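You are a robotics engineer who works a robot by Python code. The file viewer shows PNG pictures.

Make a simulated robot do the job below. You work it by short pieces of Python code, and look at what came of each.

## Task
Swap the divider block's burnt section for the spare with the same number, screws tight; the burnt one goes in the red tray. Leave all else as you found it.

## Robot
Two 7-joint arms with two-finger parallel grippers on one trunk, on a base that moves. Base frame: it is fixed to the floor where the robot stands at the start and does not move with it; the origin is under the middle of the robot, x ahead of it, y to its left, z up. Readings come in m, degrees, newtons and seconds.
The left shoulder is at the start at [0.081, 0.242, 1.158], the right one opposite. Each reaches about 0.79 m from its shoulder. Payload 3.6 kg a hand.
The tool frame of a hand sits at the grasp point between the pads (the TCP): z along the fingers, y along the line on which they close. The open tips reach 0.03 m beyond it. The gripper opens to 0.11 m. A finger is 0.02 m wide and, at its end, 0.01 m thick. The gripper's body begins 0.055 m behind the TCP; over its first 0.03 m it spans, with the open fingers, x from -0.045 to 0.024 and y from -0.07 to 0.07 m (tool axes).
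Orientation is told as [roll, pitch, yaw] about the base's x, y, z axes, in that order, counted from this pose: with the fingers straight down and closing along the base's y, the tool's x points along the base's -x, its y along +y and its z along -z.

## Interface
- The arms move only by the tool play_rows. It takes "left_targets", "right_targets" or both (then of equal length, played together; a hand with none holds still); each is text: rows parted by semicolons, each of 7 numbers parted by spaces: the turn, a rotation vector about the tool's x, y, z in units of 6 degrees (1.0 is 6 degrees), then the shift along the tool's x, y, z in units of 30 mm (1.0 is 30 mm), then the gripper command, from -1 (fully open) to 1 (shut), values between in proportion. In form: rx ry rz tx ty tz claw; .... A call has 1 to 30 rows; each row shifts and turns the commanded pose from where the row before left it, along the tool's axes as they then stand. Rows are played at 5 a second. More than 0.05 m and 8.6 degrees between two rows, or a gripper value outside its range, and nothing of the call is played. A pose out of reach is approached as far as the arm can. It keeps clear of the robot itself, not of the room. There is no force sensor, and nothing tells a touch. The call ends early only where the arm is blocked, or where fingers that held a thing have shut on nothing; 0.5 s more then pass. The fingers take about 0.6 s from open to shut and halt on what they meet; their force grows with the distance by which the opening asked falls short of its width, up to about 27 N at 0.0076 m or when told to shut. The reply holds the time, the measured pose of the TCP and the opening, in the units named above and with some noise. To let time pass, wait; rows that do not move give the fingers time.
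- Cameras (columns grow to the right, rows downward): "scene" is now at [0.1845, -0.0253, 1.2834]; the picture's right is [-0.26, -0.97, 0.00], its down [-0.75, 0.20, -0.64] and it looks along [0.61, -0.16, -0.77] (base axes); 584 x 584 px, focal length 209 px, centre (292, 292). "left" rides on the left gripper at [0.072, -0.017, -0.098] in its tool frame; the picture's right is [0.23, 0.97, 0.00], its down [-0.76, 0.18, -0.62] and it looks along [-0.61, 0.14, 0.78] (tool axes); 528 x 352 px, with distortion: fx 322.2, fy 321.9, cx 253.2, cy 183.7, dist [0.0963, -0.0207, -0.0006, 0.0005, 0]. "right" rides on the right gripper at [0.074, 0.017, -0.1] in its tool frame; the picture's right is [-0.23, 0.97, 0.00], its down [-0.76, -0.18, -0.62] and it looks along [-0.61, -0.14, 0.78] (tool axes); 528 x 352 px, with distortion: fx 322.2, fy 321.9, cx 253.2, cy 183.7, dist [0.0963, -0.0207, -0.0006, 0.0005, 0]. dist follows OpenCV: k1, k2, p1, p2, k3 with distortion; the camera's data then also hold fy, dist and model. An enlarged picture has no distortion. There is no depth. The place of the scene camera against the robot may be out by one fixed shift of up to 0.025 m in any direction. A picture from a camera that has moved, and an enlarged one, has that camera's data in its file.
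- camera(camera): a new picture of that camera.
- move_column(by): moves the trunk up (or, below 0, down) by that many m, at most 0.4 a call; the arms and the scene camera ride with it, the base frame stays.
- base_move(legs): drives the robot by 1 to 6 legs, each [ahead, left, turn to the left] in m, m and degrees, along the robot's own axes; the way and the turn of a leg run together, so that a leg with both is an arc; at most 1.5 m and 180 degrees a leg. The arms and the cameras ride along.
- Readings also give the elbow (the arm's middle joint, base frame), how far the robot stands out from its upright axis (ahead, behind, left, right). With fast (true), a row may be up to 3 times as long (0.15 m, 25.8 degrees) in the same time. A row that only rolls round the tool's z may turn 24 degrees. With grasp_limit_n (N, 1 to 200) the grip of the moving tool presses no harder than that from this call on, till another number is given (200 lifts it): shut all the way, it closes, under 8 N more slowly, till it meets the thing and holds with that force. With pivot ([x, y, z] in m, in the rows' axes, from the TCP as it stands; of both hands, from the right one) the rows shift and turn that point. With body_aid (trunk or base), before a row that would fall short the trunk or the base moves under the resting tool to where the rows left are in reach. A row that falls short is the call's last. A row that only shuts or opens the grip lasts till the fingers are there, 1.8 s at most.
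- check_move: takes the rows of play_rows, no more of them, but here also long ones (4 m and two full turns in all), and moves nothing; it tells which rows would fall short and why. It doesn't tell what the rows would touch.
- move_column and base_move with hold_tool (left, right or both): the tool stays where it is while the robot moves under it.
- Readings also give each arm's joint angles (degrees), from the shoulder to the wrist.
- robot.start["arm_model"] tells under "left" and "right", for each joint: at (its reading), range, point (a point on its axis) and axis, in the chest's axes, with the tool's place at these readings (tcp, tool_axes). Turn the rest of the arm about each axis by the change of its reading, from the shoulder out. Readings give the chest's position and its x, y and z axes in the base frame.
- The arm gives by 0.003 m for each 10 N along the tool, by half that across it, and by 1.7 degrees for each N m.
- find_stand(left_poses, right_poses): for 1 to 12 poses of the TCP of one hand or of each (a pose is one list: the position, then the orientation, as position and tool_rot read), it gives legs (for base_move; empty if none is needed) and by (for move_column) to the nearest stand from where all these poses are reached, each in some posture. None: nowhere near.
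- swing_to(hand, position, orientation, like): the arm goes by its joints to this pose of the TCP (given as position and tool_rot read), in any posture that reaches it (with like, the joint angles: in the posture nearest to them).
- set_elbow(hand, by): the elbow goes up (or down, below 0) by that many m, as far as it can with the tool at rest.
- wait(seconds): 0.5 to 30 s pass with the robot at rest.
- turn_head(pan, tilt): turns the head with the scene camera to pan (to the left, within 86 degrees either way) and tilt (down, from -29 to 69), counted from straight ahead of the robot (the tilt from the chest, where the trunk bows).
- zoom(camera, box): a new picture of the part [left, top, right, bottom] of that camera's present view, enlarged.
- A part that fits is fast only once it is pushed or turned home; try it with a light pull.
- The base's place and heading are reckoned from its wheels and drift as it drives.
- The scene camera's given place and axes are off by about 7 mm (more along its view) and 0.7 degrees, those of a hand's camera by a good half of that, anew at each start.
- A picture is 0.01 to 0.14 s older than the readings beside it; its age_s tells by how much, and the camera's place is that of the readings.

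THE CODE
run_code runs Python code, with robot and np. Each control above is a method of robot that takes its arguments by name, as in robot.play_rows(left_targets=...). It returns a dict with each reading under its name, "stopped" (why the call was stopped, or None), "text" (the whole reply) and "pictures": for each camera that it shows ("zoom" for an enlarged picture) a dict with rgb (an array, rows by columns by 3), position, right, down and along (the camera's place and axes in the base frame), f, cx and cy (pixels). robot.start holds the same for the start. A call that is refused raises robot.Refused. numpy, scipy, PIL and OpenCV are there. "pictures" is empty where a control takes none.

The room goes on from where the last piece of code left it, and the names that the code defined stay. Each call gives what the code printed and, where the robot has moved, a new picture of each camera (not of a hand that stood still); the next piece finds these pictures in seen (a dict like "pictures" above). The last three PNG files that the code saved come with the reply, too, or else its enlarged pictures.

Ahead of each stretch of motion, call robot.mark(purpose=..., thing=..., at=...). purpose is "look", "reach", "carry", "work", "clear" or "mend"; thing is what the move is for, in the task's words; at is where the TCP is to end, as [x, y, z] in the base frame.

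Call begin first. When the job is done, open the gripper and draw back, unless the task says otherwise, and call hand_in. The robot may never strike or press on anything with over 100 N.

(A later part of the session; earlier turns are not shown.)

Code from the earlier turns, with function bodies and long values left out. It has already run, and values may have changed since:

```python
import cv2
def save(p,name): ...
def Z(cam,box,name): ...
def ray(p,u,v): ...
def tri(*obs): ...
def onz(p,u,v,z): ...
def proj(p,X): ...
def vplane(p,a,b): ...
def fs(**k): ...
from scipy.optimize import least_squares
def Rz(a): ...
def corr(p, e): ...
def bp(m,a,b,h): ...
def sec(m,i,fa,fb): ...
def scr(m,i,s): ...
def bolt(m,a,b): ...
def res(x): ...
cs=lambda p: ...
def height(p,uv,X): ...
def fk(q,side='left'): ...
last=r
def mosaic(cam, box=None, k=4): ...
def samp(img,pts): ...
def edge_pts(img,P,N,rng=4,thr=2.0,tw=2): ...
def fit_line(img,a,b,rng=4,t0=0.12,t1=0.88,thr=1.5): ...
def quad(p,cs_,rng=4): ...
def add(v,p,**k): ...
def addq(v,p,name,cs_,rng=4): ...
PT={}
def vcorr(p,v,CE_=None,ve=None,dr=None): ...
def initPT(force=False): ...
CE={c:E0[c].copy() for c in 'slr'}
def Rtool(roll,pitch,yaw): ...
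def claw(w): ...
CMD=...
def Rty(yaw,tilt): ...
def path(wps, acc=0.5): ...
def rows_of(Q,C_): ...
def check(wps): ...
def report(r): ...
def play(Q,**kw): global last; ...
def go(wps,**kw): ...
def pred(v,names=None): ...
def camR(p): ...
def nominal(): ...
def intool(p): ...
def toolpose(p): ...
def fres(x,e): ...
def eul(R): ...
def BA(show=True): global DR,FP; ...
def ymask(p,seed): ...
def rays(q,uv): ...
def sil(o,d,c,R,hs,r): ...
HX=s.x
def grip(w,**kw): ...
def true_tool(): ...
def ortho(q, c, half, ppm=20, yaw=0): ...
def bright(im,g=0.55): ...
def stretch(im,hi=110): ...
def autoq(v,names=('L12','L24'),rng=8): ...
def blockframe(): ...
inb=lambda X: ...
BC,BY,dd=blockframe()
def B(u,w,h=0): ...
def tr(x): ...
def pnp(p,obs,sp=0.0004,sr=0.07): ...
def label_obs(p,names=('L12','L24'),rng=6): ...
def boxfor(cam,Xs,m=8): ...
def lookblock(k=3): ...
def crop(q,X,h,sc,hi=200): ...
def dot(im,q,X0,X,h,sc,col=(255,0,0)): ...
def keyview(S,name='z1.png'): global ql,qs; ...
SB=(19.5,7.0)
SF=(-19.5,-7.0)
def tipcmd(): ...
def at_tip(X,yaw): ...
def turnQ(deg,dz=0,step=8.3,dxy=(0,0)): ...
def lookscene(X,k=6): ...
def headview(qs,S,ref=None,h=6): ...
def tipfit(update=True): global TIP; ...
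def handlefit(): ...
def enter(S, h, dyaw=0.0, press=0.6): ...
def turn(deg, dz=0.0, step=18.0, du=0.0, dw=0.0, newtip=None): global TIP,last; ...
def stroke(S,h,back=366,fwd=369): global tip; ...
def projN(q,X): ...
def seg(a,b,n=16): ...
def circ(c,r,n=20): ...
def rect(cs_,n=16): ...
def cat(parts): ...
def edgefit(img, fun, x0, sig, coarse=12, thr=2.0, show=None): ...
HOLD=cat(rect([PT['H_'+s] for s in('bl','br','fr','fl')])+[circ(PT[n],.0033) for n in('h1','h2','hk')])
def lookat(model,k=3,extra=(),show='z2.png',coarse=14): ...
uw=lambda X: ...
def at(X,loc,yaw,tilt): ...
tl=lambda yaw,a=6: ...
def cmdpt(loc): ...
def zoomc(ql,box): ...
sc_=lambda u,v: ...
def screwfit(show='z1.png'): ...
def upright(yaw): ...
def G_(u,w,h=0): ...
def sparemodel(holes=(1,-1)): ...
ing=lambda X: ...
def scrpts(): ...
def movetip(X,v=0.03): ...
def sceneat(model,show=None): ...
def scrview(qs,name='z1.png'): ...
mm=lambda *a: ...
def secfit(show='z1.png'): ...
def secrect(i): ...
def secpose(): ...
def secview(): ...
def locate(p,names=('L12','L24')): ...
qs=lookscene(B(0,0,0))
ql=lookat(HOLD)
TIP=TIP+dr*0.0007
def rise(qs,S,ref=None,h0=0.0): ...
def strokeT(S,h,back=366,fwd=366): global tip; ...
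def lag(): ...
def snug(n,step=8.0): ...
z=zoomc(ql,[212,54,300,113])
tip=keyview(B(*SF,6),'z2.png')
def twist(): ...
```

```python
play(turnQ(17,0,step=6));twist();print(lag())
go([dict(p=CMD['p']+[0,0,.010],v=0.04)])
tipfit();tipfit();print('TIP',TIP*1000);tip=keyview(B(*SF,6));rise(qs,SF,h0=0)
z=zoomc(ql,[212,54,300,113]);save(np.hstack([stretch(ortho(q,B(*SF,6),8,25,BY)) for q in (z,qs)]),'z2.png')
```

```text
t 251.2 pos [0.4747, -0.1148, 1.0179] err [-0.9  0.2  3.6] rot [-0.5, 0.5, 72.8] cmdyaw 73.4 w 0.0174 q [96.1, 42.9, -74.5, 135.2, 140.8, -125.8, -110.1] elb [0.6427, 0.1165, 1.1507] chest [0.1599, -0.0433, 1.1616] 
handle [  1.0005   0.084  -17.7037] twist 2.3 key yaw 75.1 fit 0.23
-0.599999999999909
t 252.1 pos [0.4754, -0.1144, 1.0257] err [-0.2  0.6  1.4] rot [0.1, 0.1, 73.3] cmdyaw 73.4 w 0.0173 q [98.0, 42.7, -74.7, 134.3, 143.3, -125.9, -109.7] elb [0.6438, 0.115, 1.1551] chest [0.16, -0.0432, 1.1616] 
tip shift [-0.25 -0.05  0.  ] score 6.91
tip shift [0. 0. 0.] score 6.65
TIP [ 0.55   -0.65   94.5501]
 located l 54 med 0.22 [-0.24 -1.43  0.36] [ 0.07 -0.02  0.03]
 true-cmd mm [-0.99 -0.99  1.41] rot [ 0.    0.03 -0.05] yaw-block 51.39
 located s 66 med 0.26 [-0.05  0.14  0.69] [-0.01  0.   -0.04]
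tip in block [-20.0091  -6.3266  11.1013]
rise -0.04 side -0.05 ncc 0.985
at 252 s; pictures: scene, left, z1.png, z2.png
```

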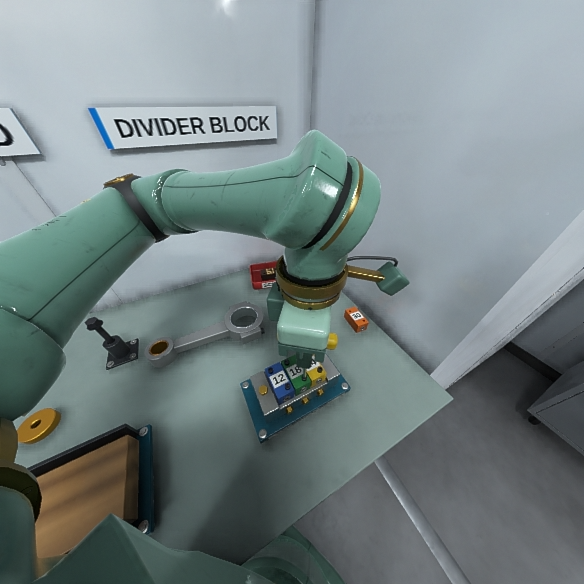

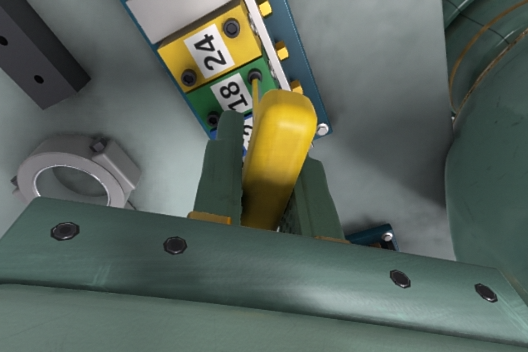

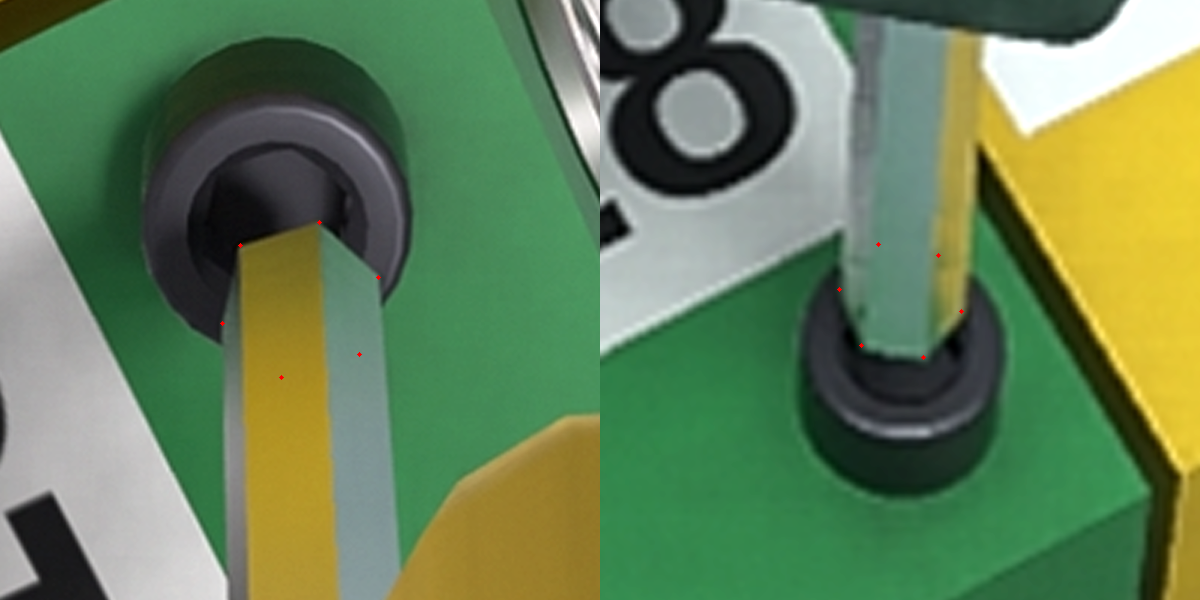

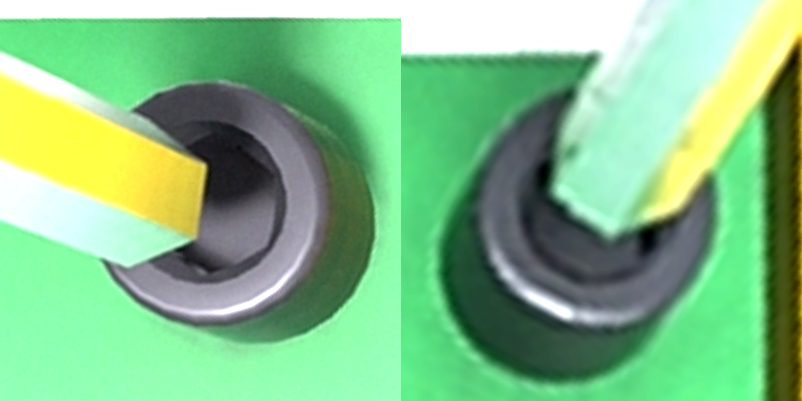

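```python
robot.mark(purpose="work",thing="rear screw of the new section",at=[0.506,-0.089,1.016])
BIAS=np.array([-.0005,-.0008,0.0016])
go([dict(p=at_tip(B(*SB,10.2)-BIAS,-211.2),yaw=-211.2)])
tipfit();tipfit();tip=keyview(B(*SB,6))
z=zoomc(ql,[212,54,300,113]);save(np.hstack([stretch(ortho(q,B(*S,h),8,25,BY)) for q,S,h in ((z,SB,7),(qs,SB,7),(qs,SF,6))]),'z4.png')
assert inb(tip)[2]>8
enter(SB,1.0,0,press=0.7)
tip=keyview(B(*SB,6),'z2.png')
assert inb(tip)[2]<4.5
turn(-126,-0.00033)
tip=keyview(B(*SB,6));hB=rise(qs,SB,h0=0.7)
hB=strokeT(SB,0.7,fwd=270);print(lag())
```

```text
t 254.5 pos [0.5046, -0.0882, 1.0248] err [-1.7  0.8  1.6] rot [0.0, 0.2, 148.9] cmdyaw 148.8 w 0.0173 q [110.7, 52.4, -88.7, 135.3, 138.3, -112.5, -51.0] elb [0.6395, 0.1673, 1.2003] chest [0.1601, -0.0432, 1.1616] 
tip shift [0.   0.05 0.  ] score 6.18
tip shift [0. 0. 0.] score 6.42
 located l 61 med 0.23 [0.52 0.03 0.59] [ 0.04 -0.06  0.29]
 true-cmd mm [-1.12 -0.45  1.46] rot [-0.33 -0.04 -0.3 ] yaw-block 126.54
 located s 96 med 0.19 [-0.2  -0.04  0.39] [-0.01  0.01  0.01]
tip in block [18.871   6.9914 10.0593]
t 255.3 pos [0.5067, -0.089, 1.0185] err [-0.2 -0.2  2.7] rot [0.2, 0.0, 148.8] cmdyaw 148.8 w 0.0173 q [109.4, 52.6, -88.8, 135.4, 136.9, -112.1, -51.3] elb [0.6426, 0.1681, 1.1922] chest [0.16, -0.0433, 1.1616] 
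 located l 58 med 0.14 [ 0.66 -1.1   0.28] [0.08 0.03 0.1 ]
 true-cmd mm [-0.69 -0.5   2.62] rot [-0.23  0.06 -0.05] yaw-block 126.78
 located s 96 med 0.23 [-0.11 -0.05  0.14] [-0.02  0.02 -0.  ]
tip in block [19.7851  7.001   3.7614]
t 257.4 pos [0.5062, -0.0865, 1.0191] err [-1.8  1.3  3.7] rot [-0.7, -0.1, 22.9] cmdyaw 22.8 w 0.0173 q [86.5, 49.5, -63.4, 135.8, 146.7, -136.9, -160.1] elb [0.6374, 0.1545, 1.1202] chest [0.1601, -0.043, 1.1621] 
 located l 94 med 0.15 [-0.9  -0.84 -0.03] [ 0.06  0.09 -0.29]
 true-cmd mm [-1.42 -0.48  2.85] rot [-0.57 -0.47  0.44] yaw-block 1.27
 located s 96 med 0.13 [0.01 0.01 0.36] [-0.02  0.02 -0.01]
tip in block [19.7334  6.4636  3.6691]
rise 0.74 side -0.05 ncc 0.889
t 258.2 pos [0.508, -0.0854, 1.0248] err [0.  2.4 2.4] rot [-0.3, -0.1, 23.3] cmdyaw 22.8 w 0.0173 q [88.0, 49.5, -63.8, 135.5, 148.3, -136.9, -159.6] elb [0.6415, 0.1543, 1.1241] chest [0.1601, -0.0432, 1.162] 
t 262.2 pos [0.5088, -0.0877, 1.025] err [0.9 0.1 2.6] rot [-0.3, 0.0, 28.8] cmdyaw 28.8 w 0.0173 q [149.5, 42.5, -132.4, 135.3, 134.1, -75.4, 164.2] elb [0.589, 0.1659, 1.3321] chest [0.1602, -0.0431, 1.1616] 
tip shift [0.2 0.5 0. ] score 7.09
tip shift [ 0.   -0.05  0.  ] score 7.16
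TIP [ 0.75   -0.15   94.5501]
 located l 85 med 0.17 [ 0.26 -0.2  -0.66] [ 0.03 -0.01  0.04]
 true-cmd mm [-1.74 -1.28  2.12] rot [-0.03 -0.19  0.01] yaw-block 6.85
 located s 96 med 0.17 [-0.08 -0.    0.18] [-0.02  0.02 -0.  ]
tip in block [18.779   7.2658  9.9305]
t 263.2 pos [0.5063, -0.087, 1.0182] err [-2.4  0.8  3.3] rot [-0.4, 0.1, 28.8] cmdyaw 28.8 w 0.0173 q [148.5, 42.7, -132.8, 135.5, 132.2, -74.5, 164.4] elb [0.5909, 0.1633, 1.3263] chest [0.1596, -0.0434, 1.1616] 
 located l 85 med 0.12 [-0.21 -1.53  0.32] [ 0.07 -0.02  0.06]
 true-cmd mm [-1.76 -0.88  3.02] rot [-0.28 -0.16 -0.1 ] yaw-block 6.74
 located s 96 med 0.13 [-0.07 -0.06  0.37] [-0.01  0.01 -0.  ]
tip in block [19.4278  7.0028  3.3014]
t 267.1 pos [0.508, -0.0884, 1.016] err [ 0.  -0.1  1.8] rot [-0.3, 0.1, 118.9] cmdyaw 118.8 w 0.0173 q [103.5, 52.2, -82.5, 135.3, 138.4, -117.9, -77.5] elb [0.6424, 0.1635, 1.1733] chest [0.16, -0.0433, 1.1616] 
 located l 42 med 0.19 [-0.1  -0.59 -0.42] [ 0.04  0.02 -0.02]
 true-cmd mm [-0.79 -1.59  3.29] rot [ 0.09 -0.35  0.04] yaw-block 96.88
 located s 96 med 0.23 [-0.04  0.06  0.14] [-0.02  0.02 -0.01]
tip in block [20.5856  6.4439  2.8384]
rise 0.04 side 0.0 ncc 0.926
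0.10000000000002274
at 267 s; pictures: scene, left, z1.png, z2.png, z3.png
```

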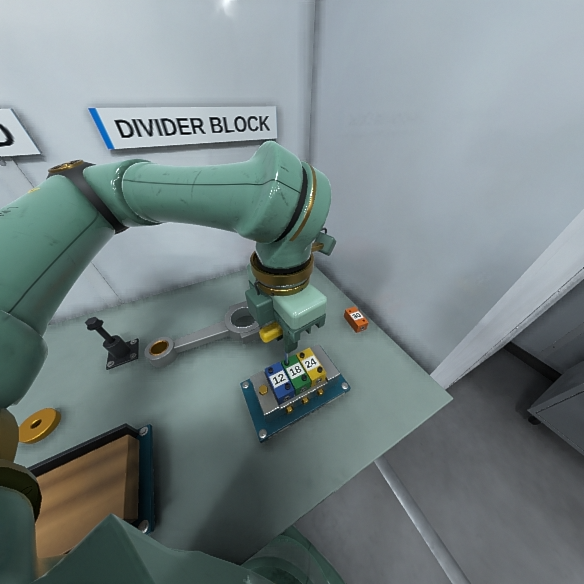

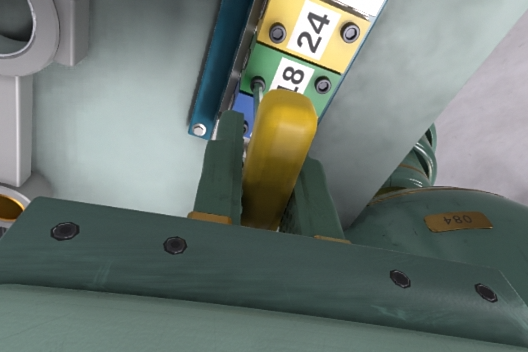

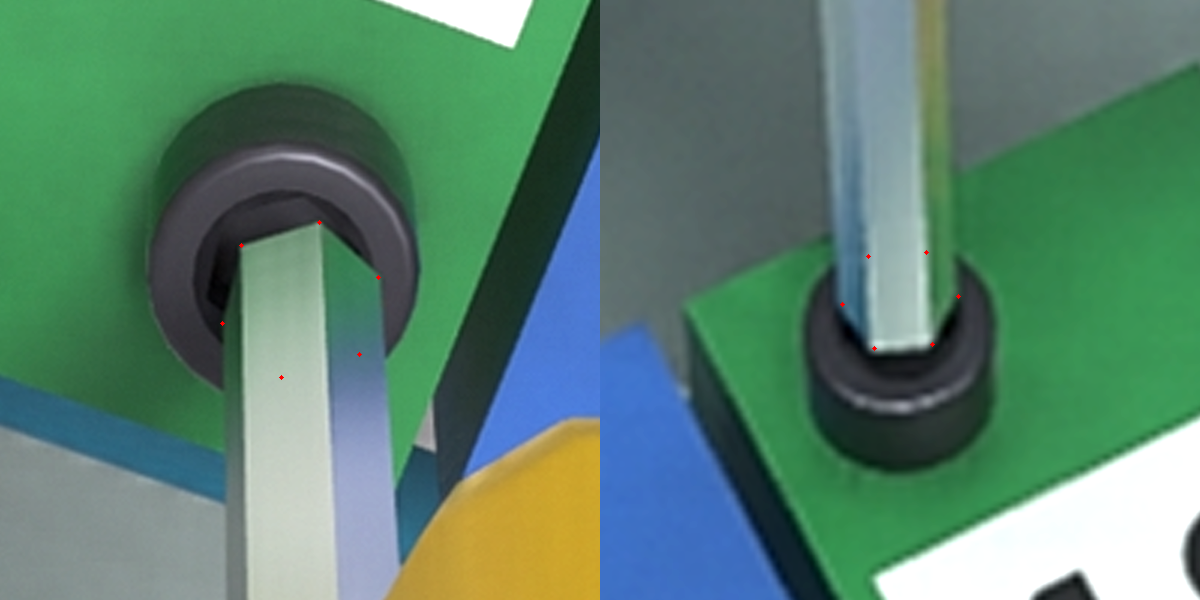

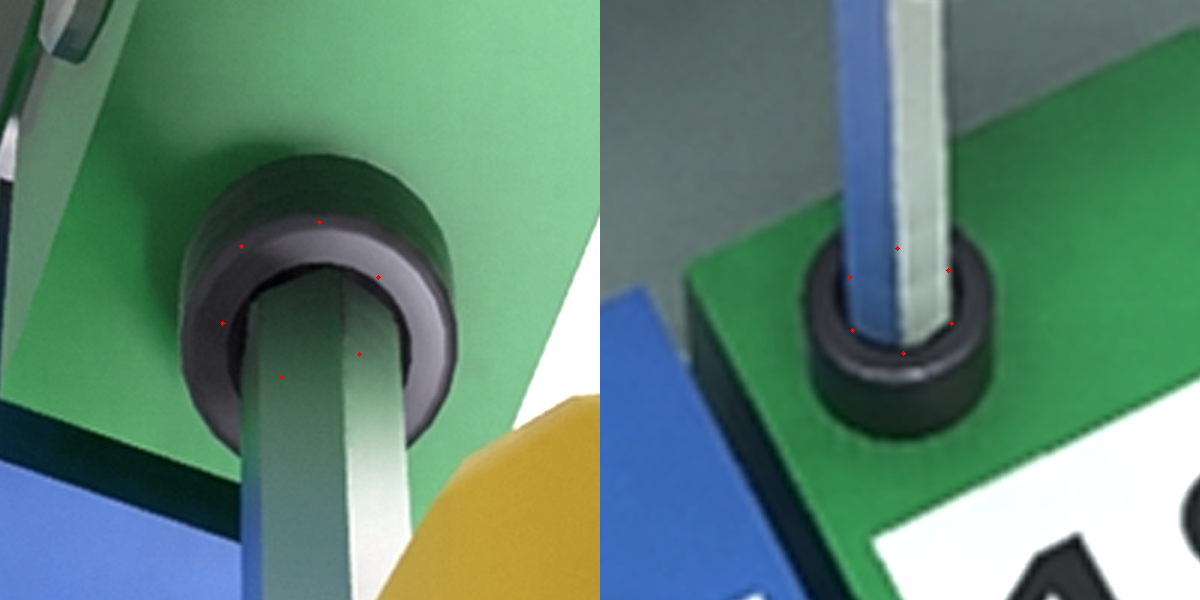

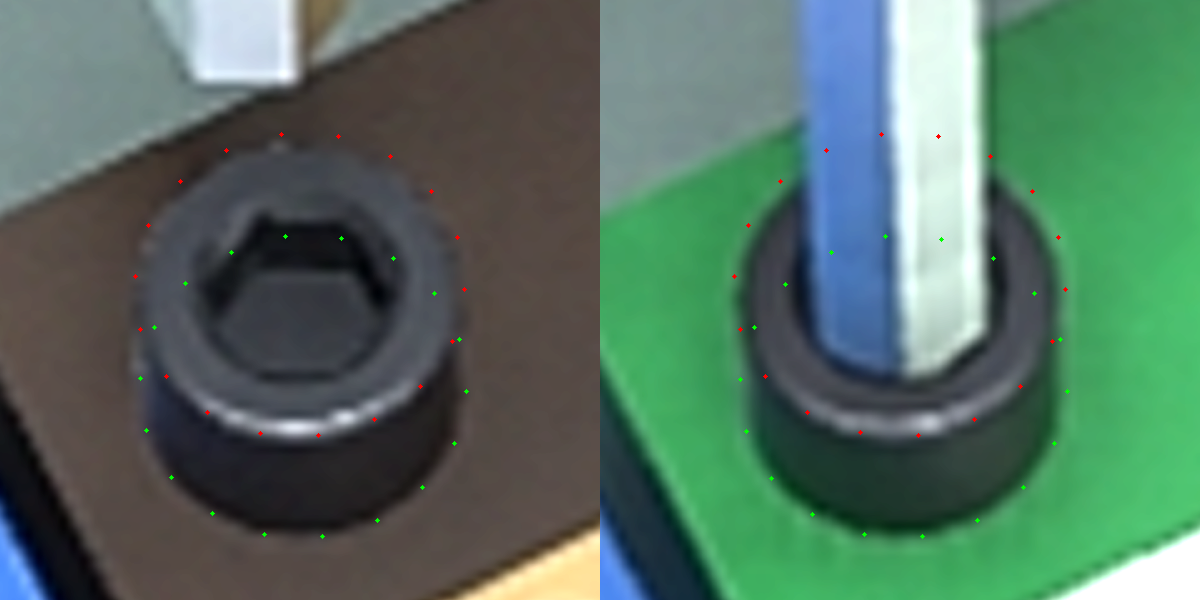

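```python
play(turnQ(-40,0,step=8,dxy=(Rz(BY)@mm(-.6,.3,0))[:2]))
ok=snug(7);print(ok,lag());tw=twist()
if ok and last['left_grip_width']<0.0192:
    play(turnQ(-6,0));tw=twist();print(lag())
assert ok
play(turnQ(tw+6.8,0,step=6));twist();print(lag())
tip=keyview(B(*SB,6));rise(qs,SB,h0=0);rise(qs,SF,h0=0)
```

```text
t 268.4 pos [0.5081, -0.088, 1.016] err [0.8 0.2 1.8] rot [-0.3, 0.2, 79.9] cmdyaw 78.8 w 0.0174 q [96.7, 51.7, -75.0, 135.5, 140.8, -124.5, -112.2] elb [0.6426, 0.1617, 1.1542] chest [0.1598, -0.0435, 1.1616] 
t 269.0 pos [0.5082, -0.088, 1.016] err [0.9 0.1 1.8] rot [-0.2, 0.2, 72.0] cmdyaw 70.8 w 0.0174 q [95.3, 51.5, -73.4, 135.5, 141.4, -126.0, -119.2] elb [0.6425, 0.1587, 1.1508] chest [0.1599, -0.0435, 1.1616] 
t 269.5 pos [0.5082, -0.0879, 1.016] err [0.9 0.2 1.8] rot [-0.2, 0.2, 64.0] cmdyaw 62.8 w 0.0174 q [93.9, 51.3, -71.9, 135.5, 142.1, -127.4, -126.1] elb [0.6429, 0.1613, 1.145] chest [0.16, -0.0435, 1.1616] 
t 270.0 pos [0.5078, -0.0873, 1.0167] err [0.5 0.8 2.5] rot [-0.2, 0.3, 56.4] cmdyaw 54.8 w 0.0189 q [92.5, 51.1, -70.3, 135.5, 142.7, -128.8, -132.7] elb [0.6402, 0.1602, 1.1394] chest [0.16, -0.0434, 1.1616] 
True 1.599999999999909
handle [  0.5192   0.0444 -15.4082] twist 4.8 key yaw 61.2 fit 0.13
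t 270.5 pos [0.5078, -0.0873, 1.0167] err [0.5 0.8 2.5] rot [-0.1, 0.1, 50.3] cmdyaw 48.8 w 0.0195 q [91.6, 50.8, -69.3, 135.4, 143.5, -130.2, -137.9] elb [0.6418, 0.1583, 1.1386] chest [0.1599, -0.0436, 1.1616] 
handle [  0.5201   0.1116 -16.0608] twist 7.5 key yaw 57.8 fit 0.1
1.5
t 271.4 pos [0.5071, -0.0869, 1.0183] err [-0.2  1.2  4.1] rot [-0.3, 0.1, 63.3] cmdyaw 63.1 w 0.0174 q [94.0, 51.3, -72.1, 135.8, 141.8, -127.2, -126.8] elb [0.6447, 0.1612, 1.1435] chest [0.16, -0.0433, 1.1616] 
handle [  0.8661  -0.0569 -17.2969] twist 1.3 key yaw 64.6 fit 0.21
0.1894642961929094
 located l 51 med 0.36 [ 0.15 -1.73  0.02] [ 0.04 -0.23  0.4 ]
 true-cmd mm [-1.09 -0.99  2.77] rot [-0.27 -0.19 -0.39] yaw-block 40.76
 located s 96 med 0.2 [-0.15 -0.04  0.13] [-0.02  0.02  0.  ]
tip in block [19.4623  6.946   2.3109]
rise 0.04 side 0.0 ncc 0.955
rise -0.04 side 0.0 ncc 0.95
at 271 s; pictures: scene, left, z1.png
```

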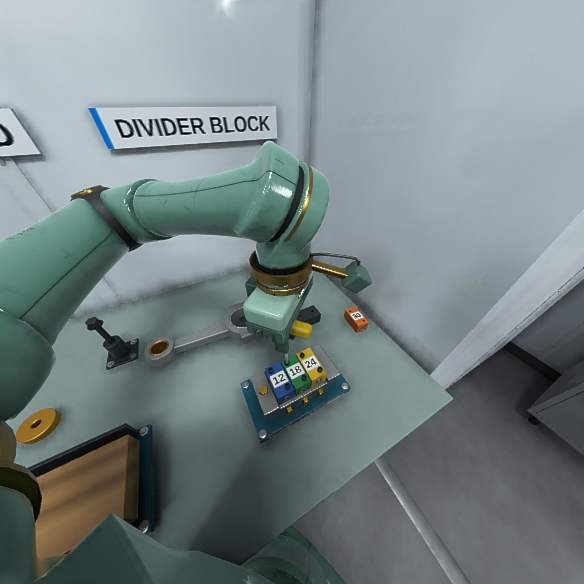

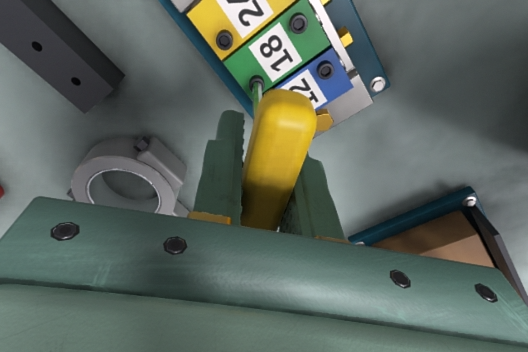

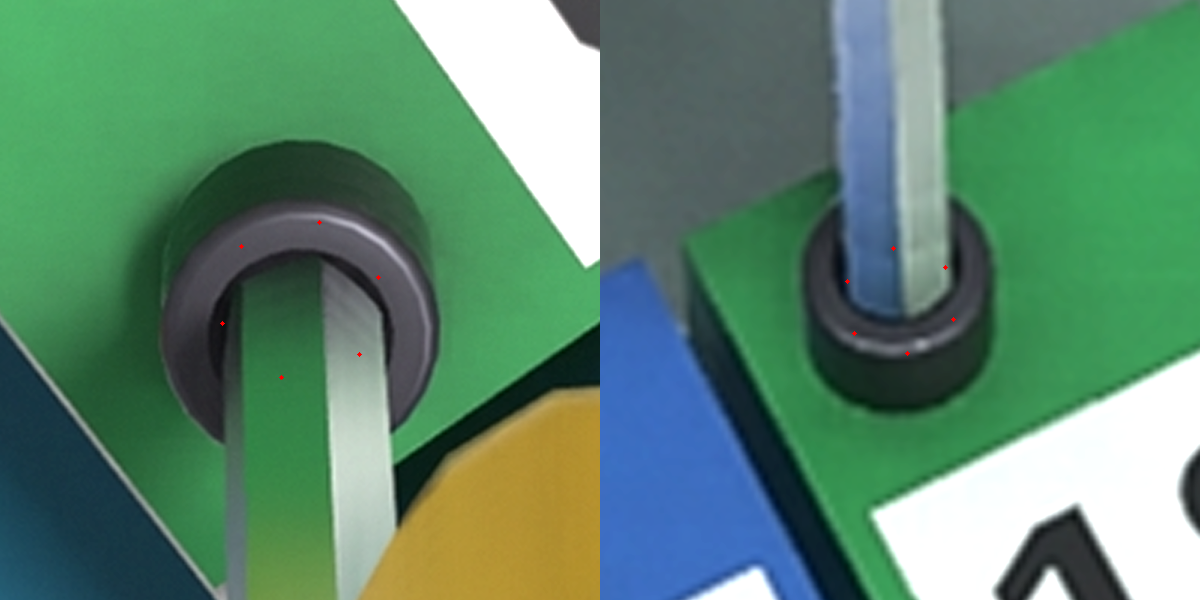

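View /workdir/runs/start0/z4.png

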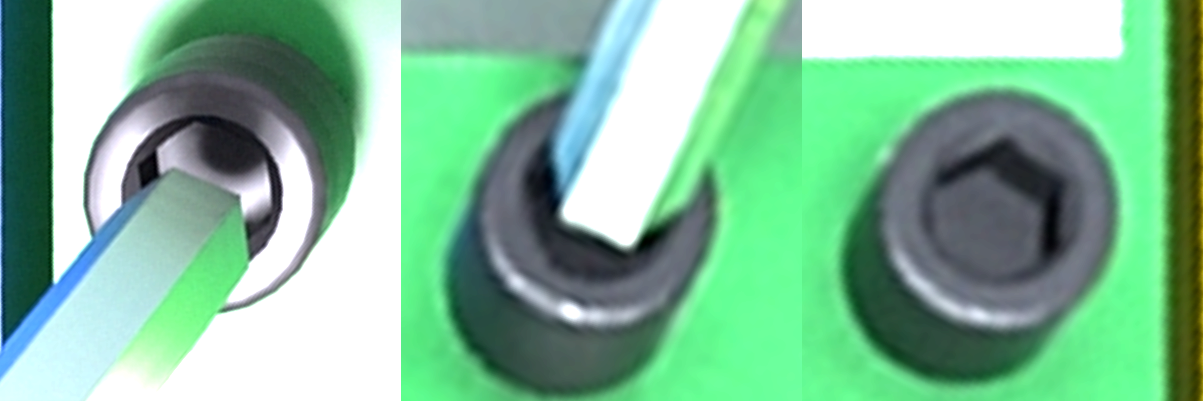

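```python
robot.mark(purpose="carry",thing="hex key back to its holder",at=[0.667,-0.166,0.949])
BIAS=np.array([-.0015,0.0,0.0015])
wp=[dict(p=CMD['p']+[0,0,.008],v=0.04,r=.001),dict(p=CMD['p']+[0,0,.026],v=0.1,r=0.008),dict(p=at_tip(PT['hk']+[-.015,.006,.055],-195),yaw=-195,r=0.025),dict(p=at_tip(PT['hk']+[0,0,.006]-BIAS,-187.7),yaw=-187.7,v=0.12)]
check(wp);go(wp)
tipfit();tipfit();ql=lookat(HOLD);tip=ql['tp']+ql['tR']@TIP;print('TIP',TIP*1000,'tip-hole',Rz(-BY)@(tip-PT['hk'])*1000)
z=zoomc(ql,[212,54,300,113]);a=crop(z,tip,100,3)
for an in range(0,360,60): dot(a,z,tip,tip+ql['tR']@(.0029*np.array([np.cos(np.radians(an)),np.sin(np.radians(an)),0])),100,3)
save(a,'z1.png')
```

```text
17 rows: every row is in reach
t 275.2 pos [0.6677, -0.1651, 0.9816] err [-0.5  1.7  2.8] rot [-0.3, 0.4, 172.4] cmdyaw 172.3 w 0.0173 q [102.2, 44.6, -90.7, 95.9, 127.2, -110.6, -60.1] elb [0.6425, 0.1242, 1.1689] chest [0.1601, -0.0433, 1.1616] 
tip shift [-0.1   0.05  0.  ] score 6.31
tip shift [0. 0. 0.] score 6.34
 edges 108 / 124 med 0.24
 e [-0.95  0.46  1.11] [-0.09  0.05 -0.1 ] true-cmd mm [-2.26  0.55  2.27] rot [ 0.08 -0.23  0.18]
TIP [-0.1    -0.1    94.5501] tip-hole [-0.206   0.7784  6.7742]
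at 275 s; pictures: scene, left, z2.png, z1.png
```

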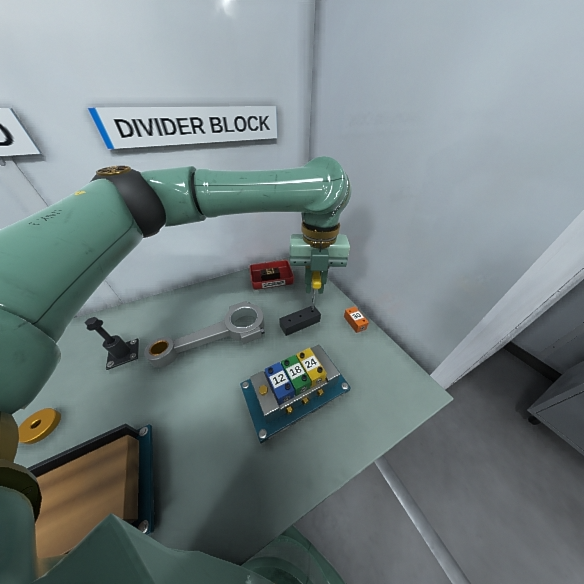

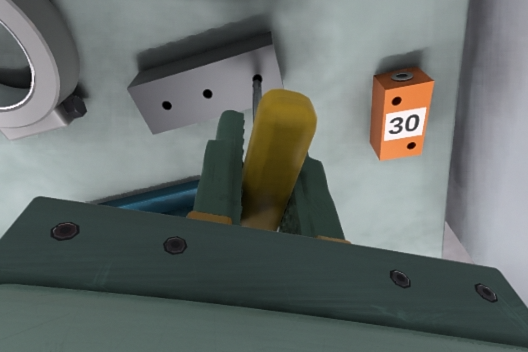

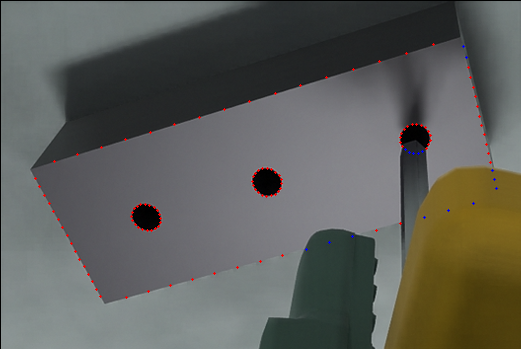

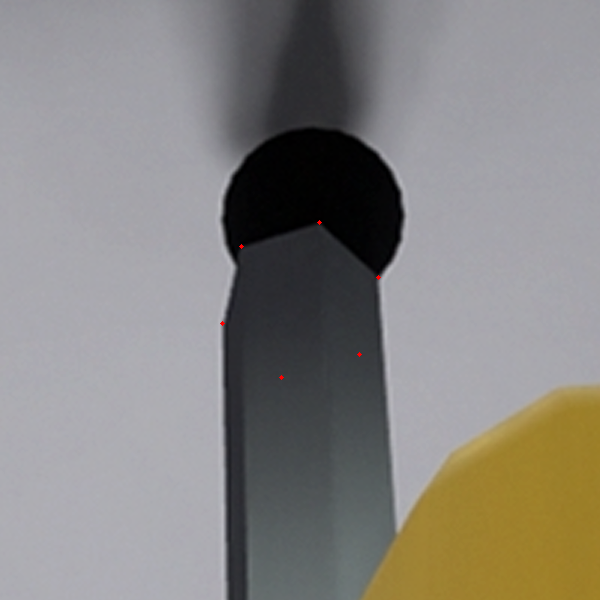

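```python
d=PT['hk']-tip
go([dict(p=CMD['p']+d+[0,0,.002],v=0.03),dict(p=CMD['p']+d+[0,0,-.003],v=0.02)])
ql=lookat(HOLD);tip=ql['tp']+ql['tR']@TIP;e=Rz(-BY)@(tip-PT['hk'])*1000;print('tip-hole',e)
assert e[2]<-1.6
go([dict(p=CMD['p']+[0,0,0.8541-tip[2]],v=0.05)])
ql=lookat(HOLD);tip=ql['tp']+ql['tR']@TIP;e=Rz(-BY)@(tip-PT['hk'])*1000;print('tip',e)
assert e[2]<-23
robot.mark(purpose="clear",thing="hex key",at=[0.6,-0.06,1.12])
grip(0.036)
p0=CMD['p'].copy()
wp=[dict(p=p0+[0,0,.10],w=0.05,v=.15,r=0.025),dict(p=[0.6,-0.06,1.12],w=0.11)]
check(wp);go(wp)
F=corr(mosaic('scene',[210,250,380,450],6),CE['s']);save(F,'z1.png')
qs=lookscene(B(0,0,0));rise(qs,SB);rise(qs,SF);save(crop(qs,B(0,0,0),190,2.5,255),'z2.png');save(ortho(qs,B(0,0,0),(36,55),9,BY),'z3.png')
```

```text
t 276.0 pos [0.6665, -0.1667, 0.9716] err [-2.2  0.7  2.5] rot [-0.3, 0.4, 172.4] cmdyaw 172.3 w 0.0173 q [100.9, 44.4, -90.6, 95.7, 125.7, -109.7, -60.7] elb [0.6461, 0.122, 1.1632] chest [0.1603, -0.0437, 1.1599] 
 edges 105 / 124 med 0.24
 e [-0.38  0.56  0.5 ] [-0.08  0.1  -0.04] true-cmd mm [-1.93  0.48  3.49] rot [ 0.09 -0.16  0.1 ]
tip-hole [ 0.1759 -0.1294 -1.7883]
t 277.0 pos [0.6682, -0.1661, 0.9473] err [-0.5  1.3  2.1] rot [0.3, 0.1, 172.4] cmdyaw 172.3 w 0.0173 q [97.5, 44.6, -90.2, 95.5, 122.0, -106.8, -62.5] elb [0.6432, 0.124, 1.1452] chest [0.1601, -0.0437, 1.16] 
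 edges 96 / 124 med 0.23
 e [-1.03  0.26  0.68] [-0.04  0.07  0.04] true-cmd mm [-1.69  0.96  3.44] rot [-0.34  0.03  0.14]
tip [  0.0216  -0.3188 -25.7289]
t 277.6 pos [0.6686, -0.1666, 0.9468] err [-0.1  0.8  1.6] rot [0.2, 0.1, 172.4] cmdyaw 172.3 w 0.0363 q [97.5, 44.5, -90.2, 95.3, 122.0, -106.8, -62.6] elb [0.6443, 0.1243, 1.1469] chest [0.1602, -0.0437, 1.16] 
9 rows: every row is in reach
t 279.8 pos [0.5982, -0.0584, 1.1232] err [-1.8  1.6  3.2] rot [0.4, 0.2, 172.6] cmdyaw 172.3 w 0.1101 q [128.4, 60.5, -93.4, 117.8, 157.8, -127.4, -42.7] elb [0.6196, 0.221, 1.2433] chest [0.1602, -0.0435, 1.16] 
 located s 96 med 0.36 [-0.27 -0.03  0.37] [-0.03  0.02 -0.01]
rise 0.08 side 0.0 ncc 0.969
rise 0.0 side 0.0 ncc 0.905
at 280 s; pictures: scene, left, z1.png, z2.png, z3.png
```

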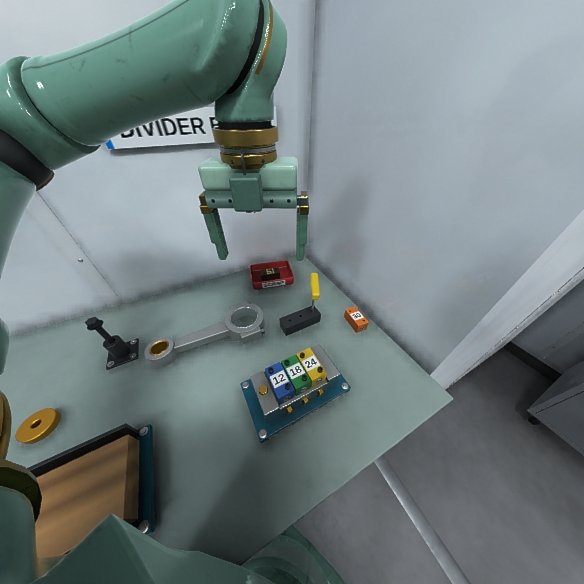

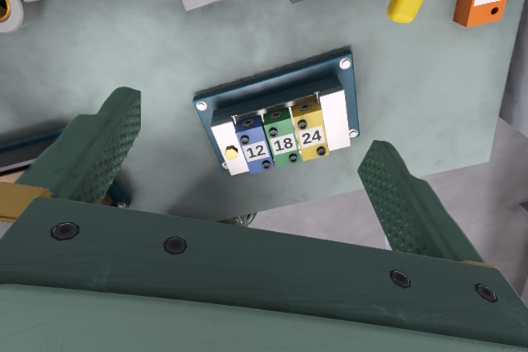

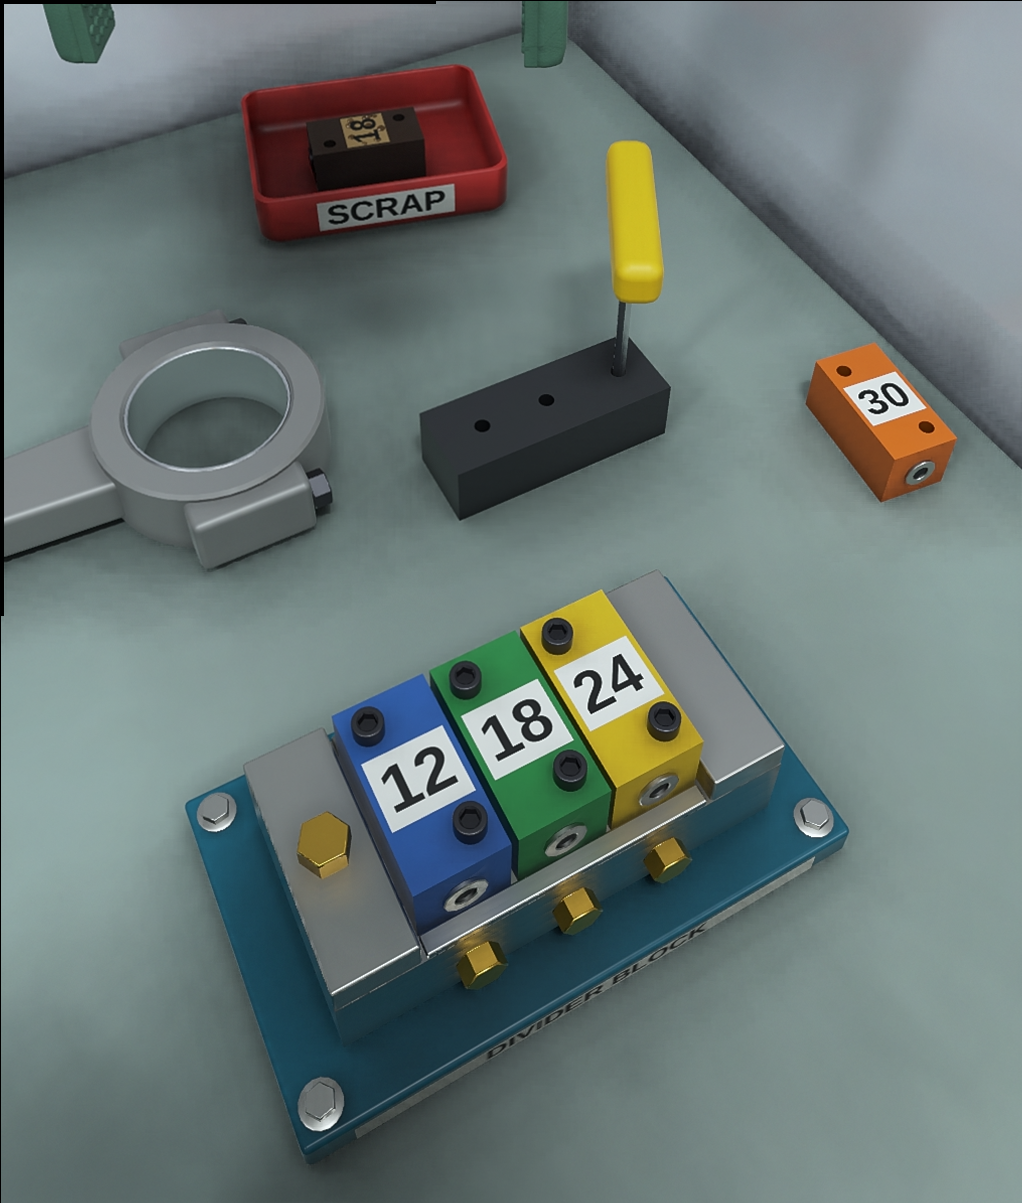

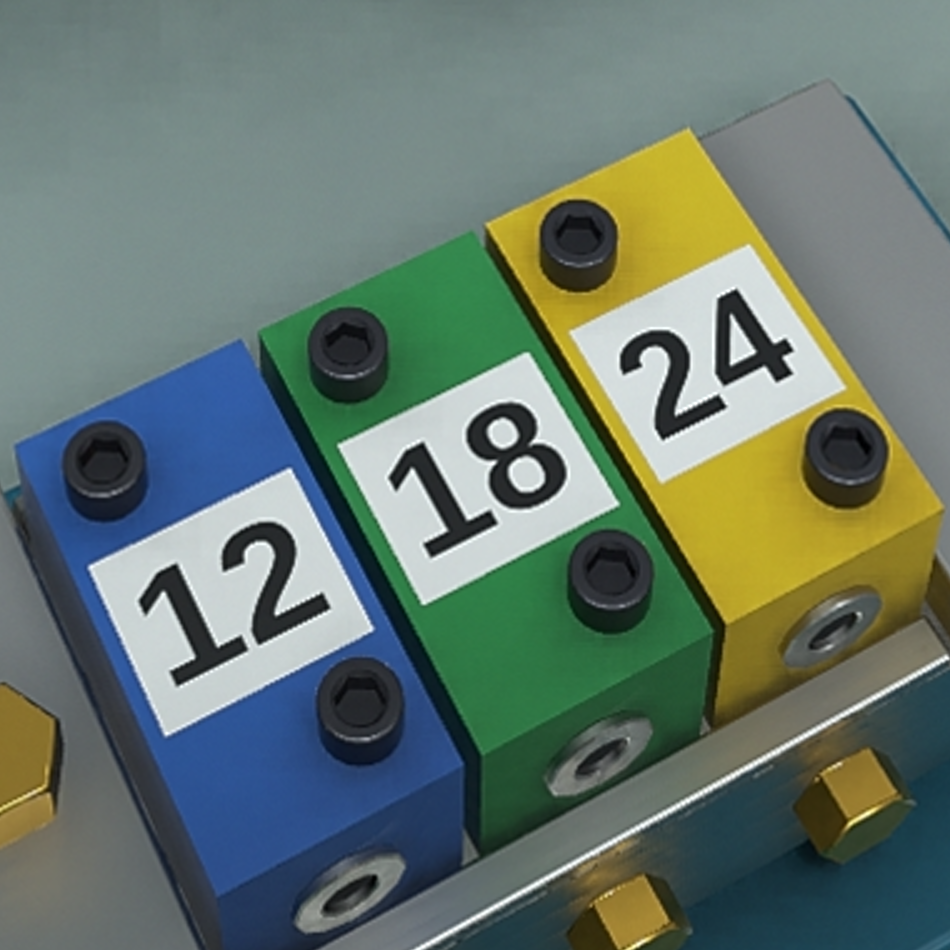

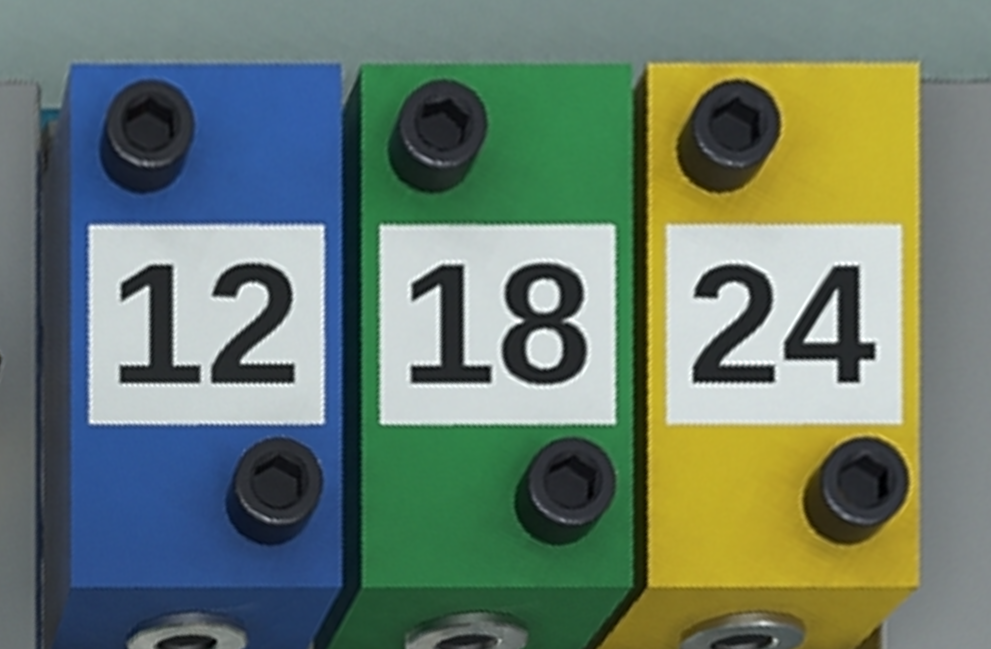

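Request:
hand_in()

```text
Handed in.
```

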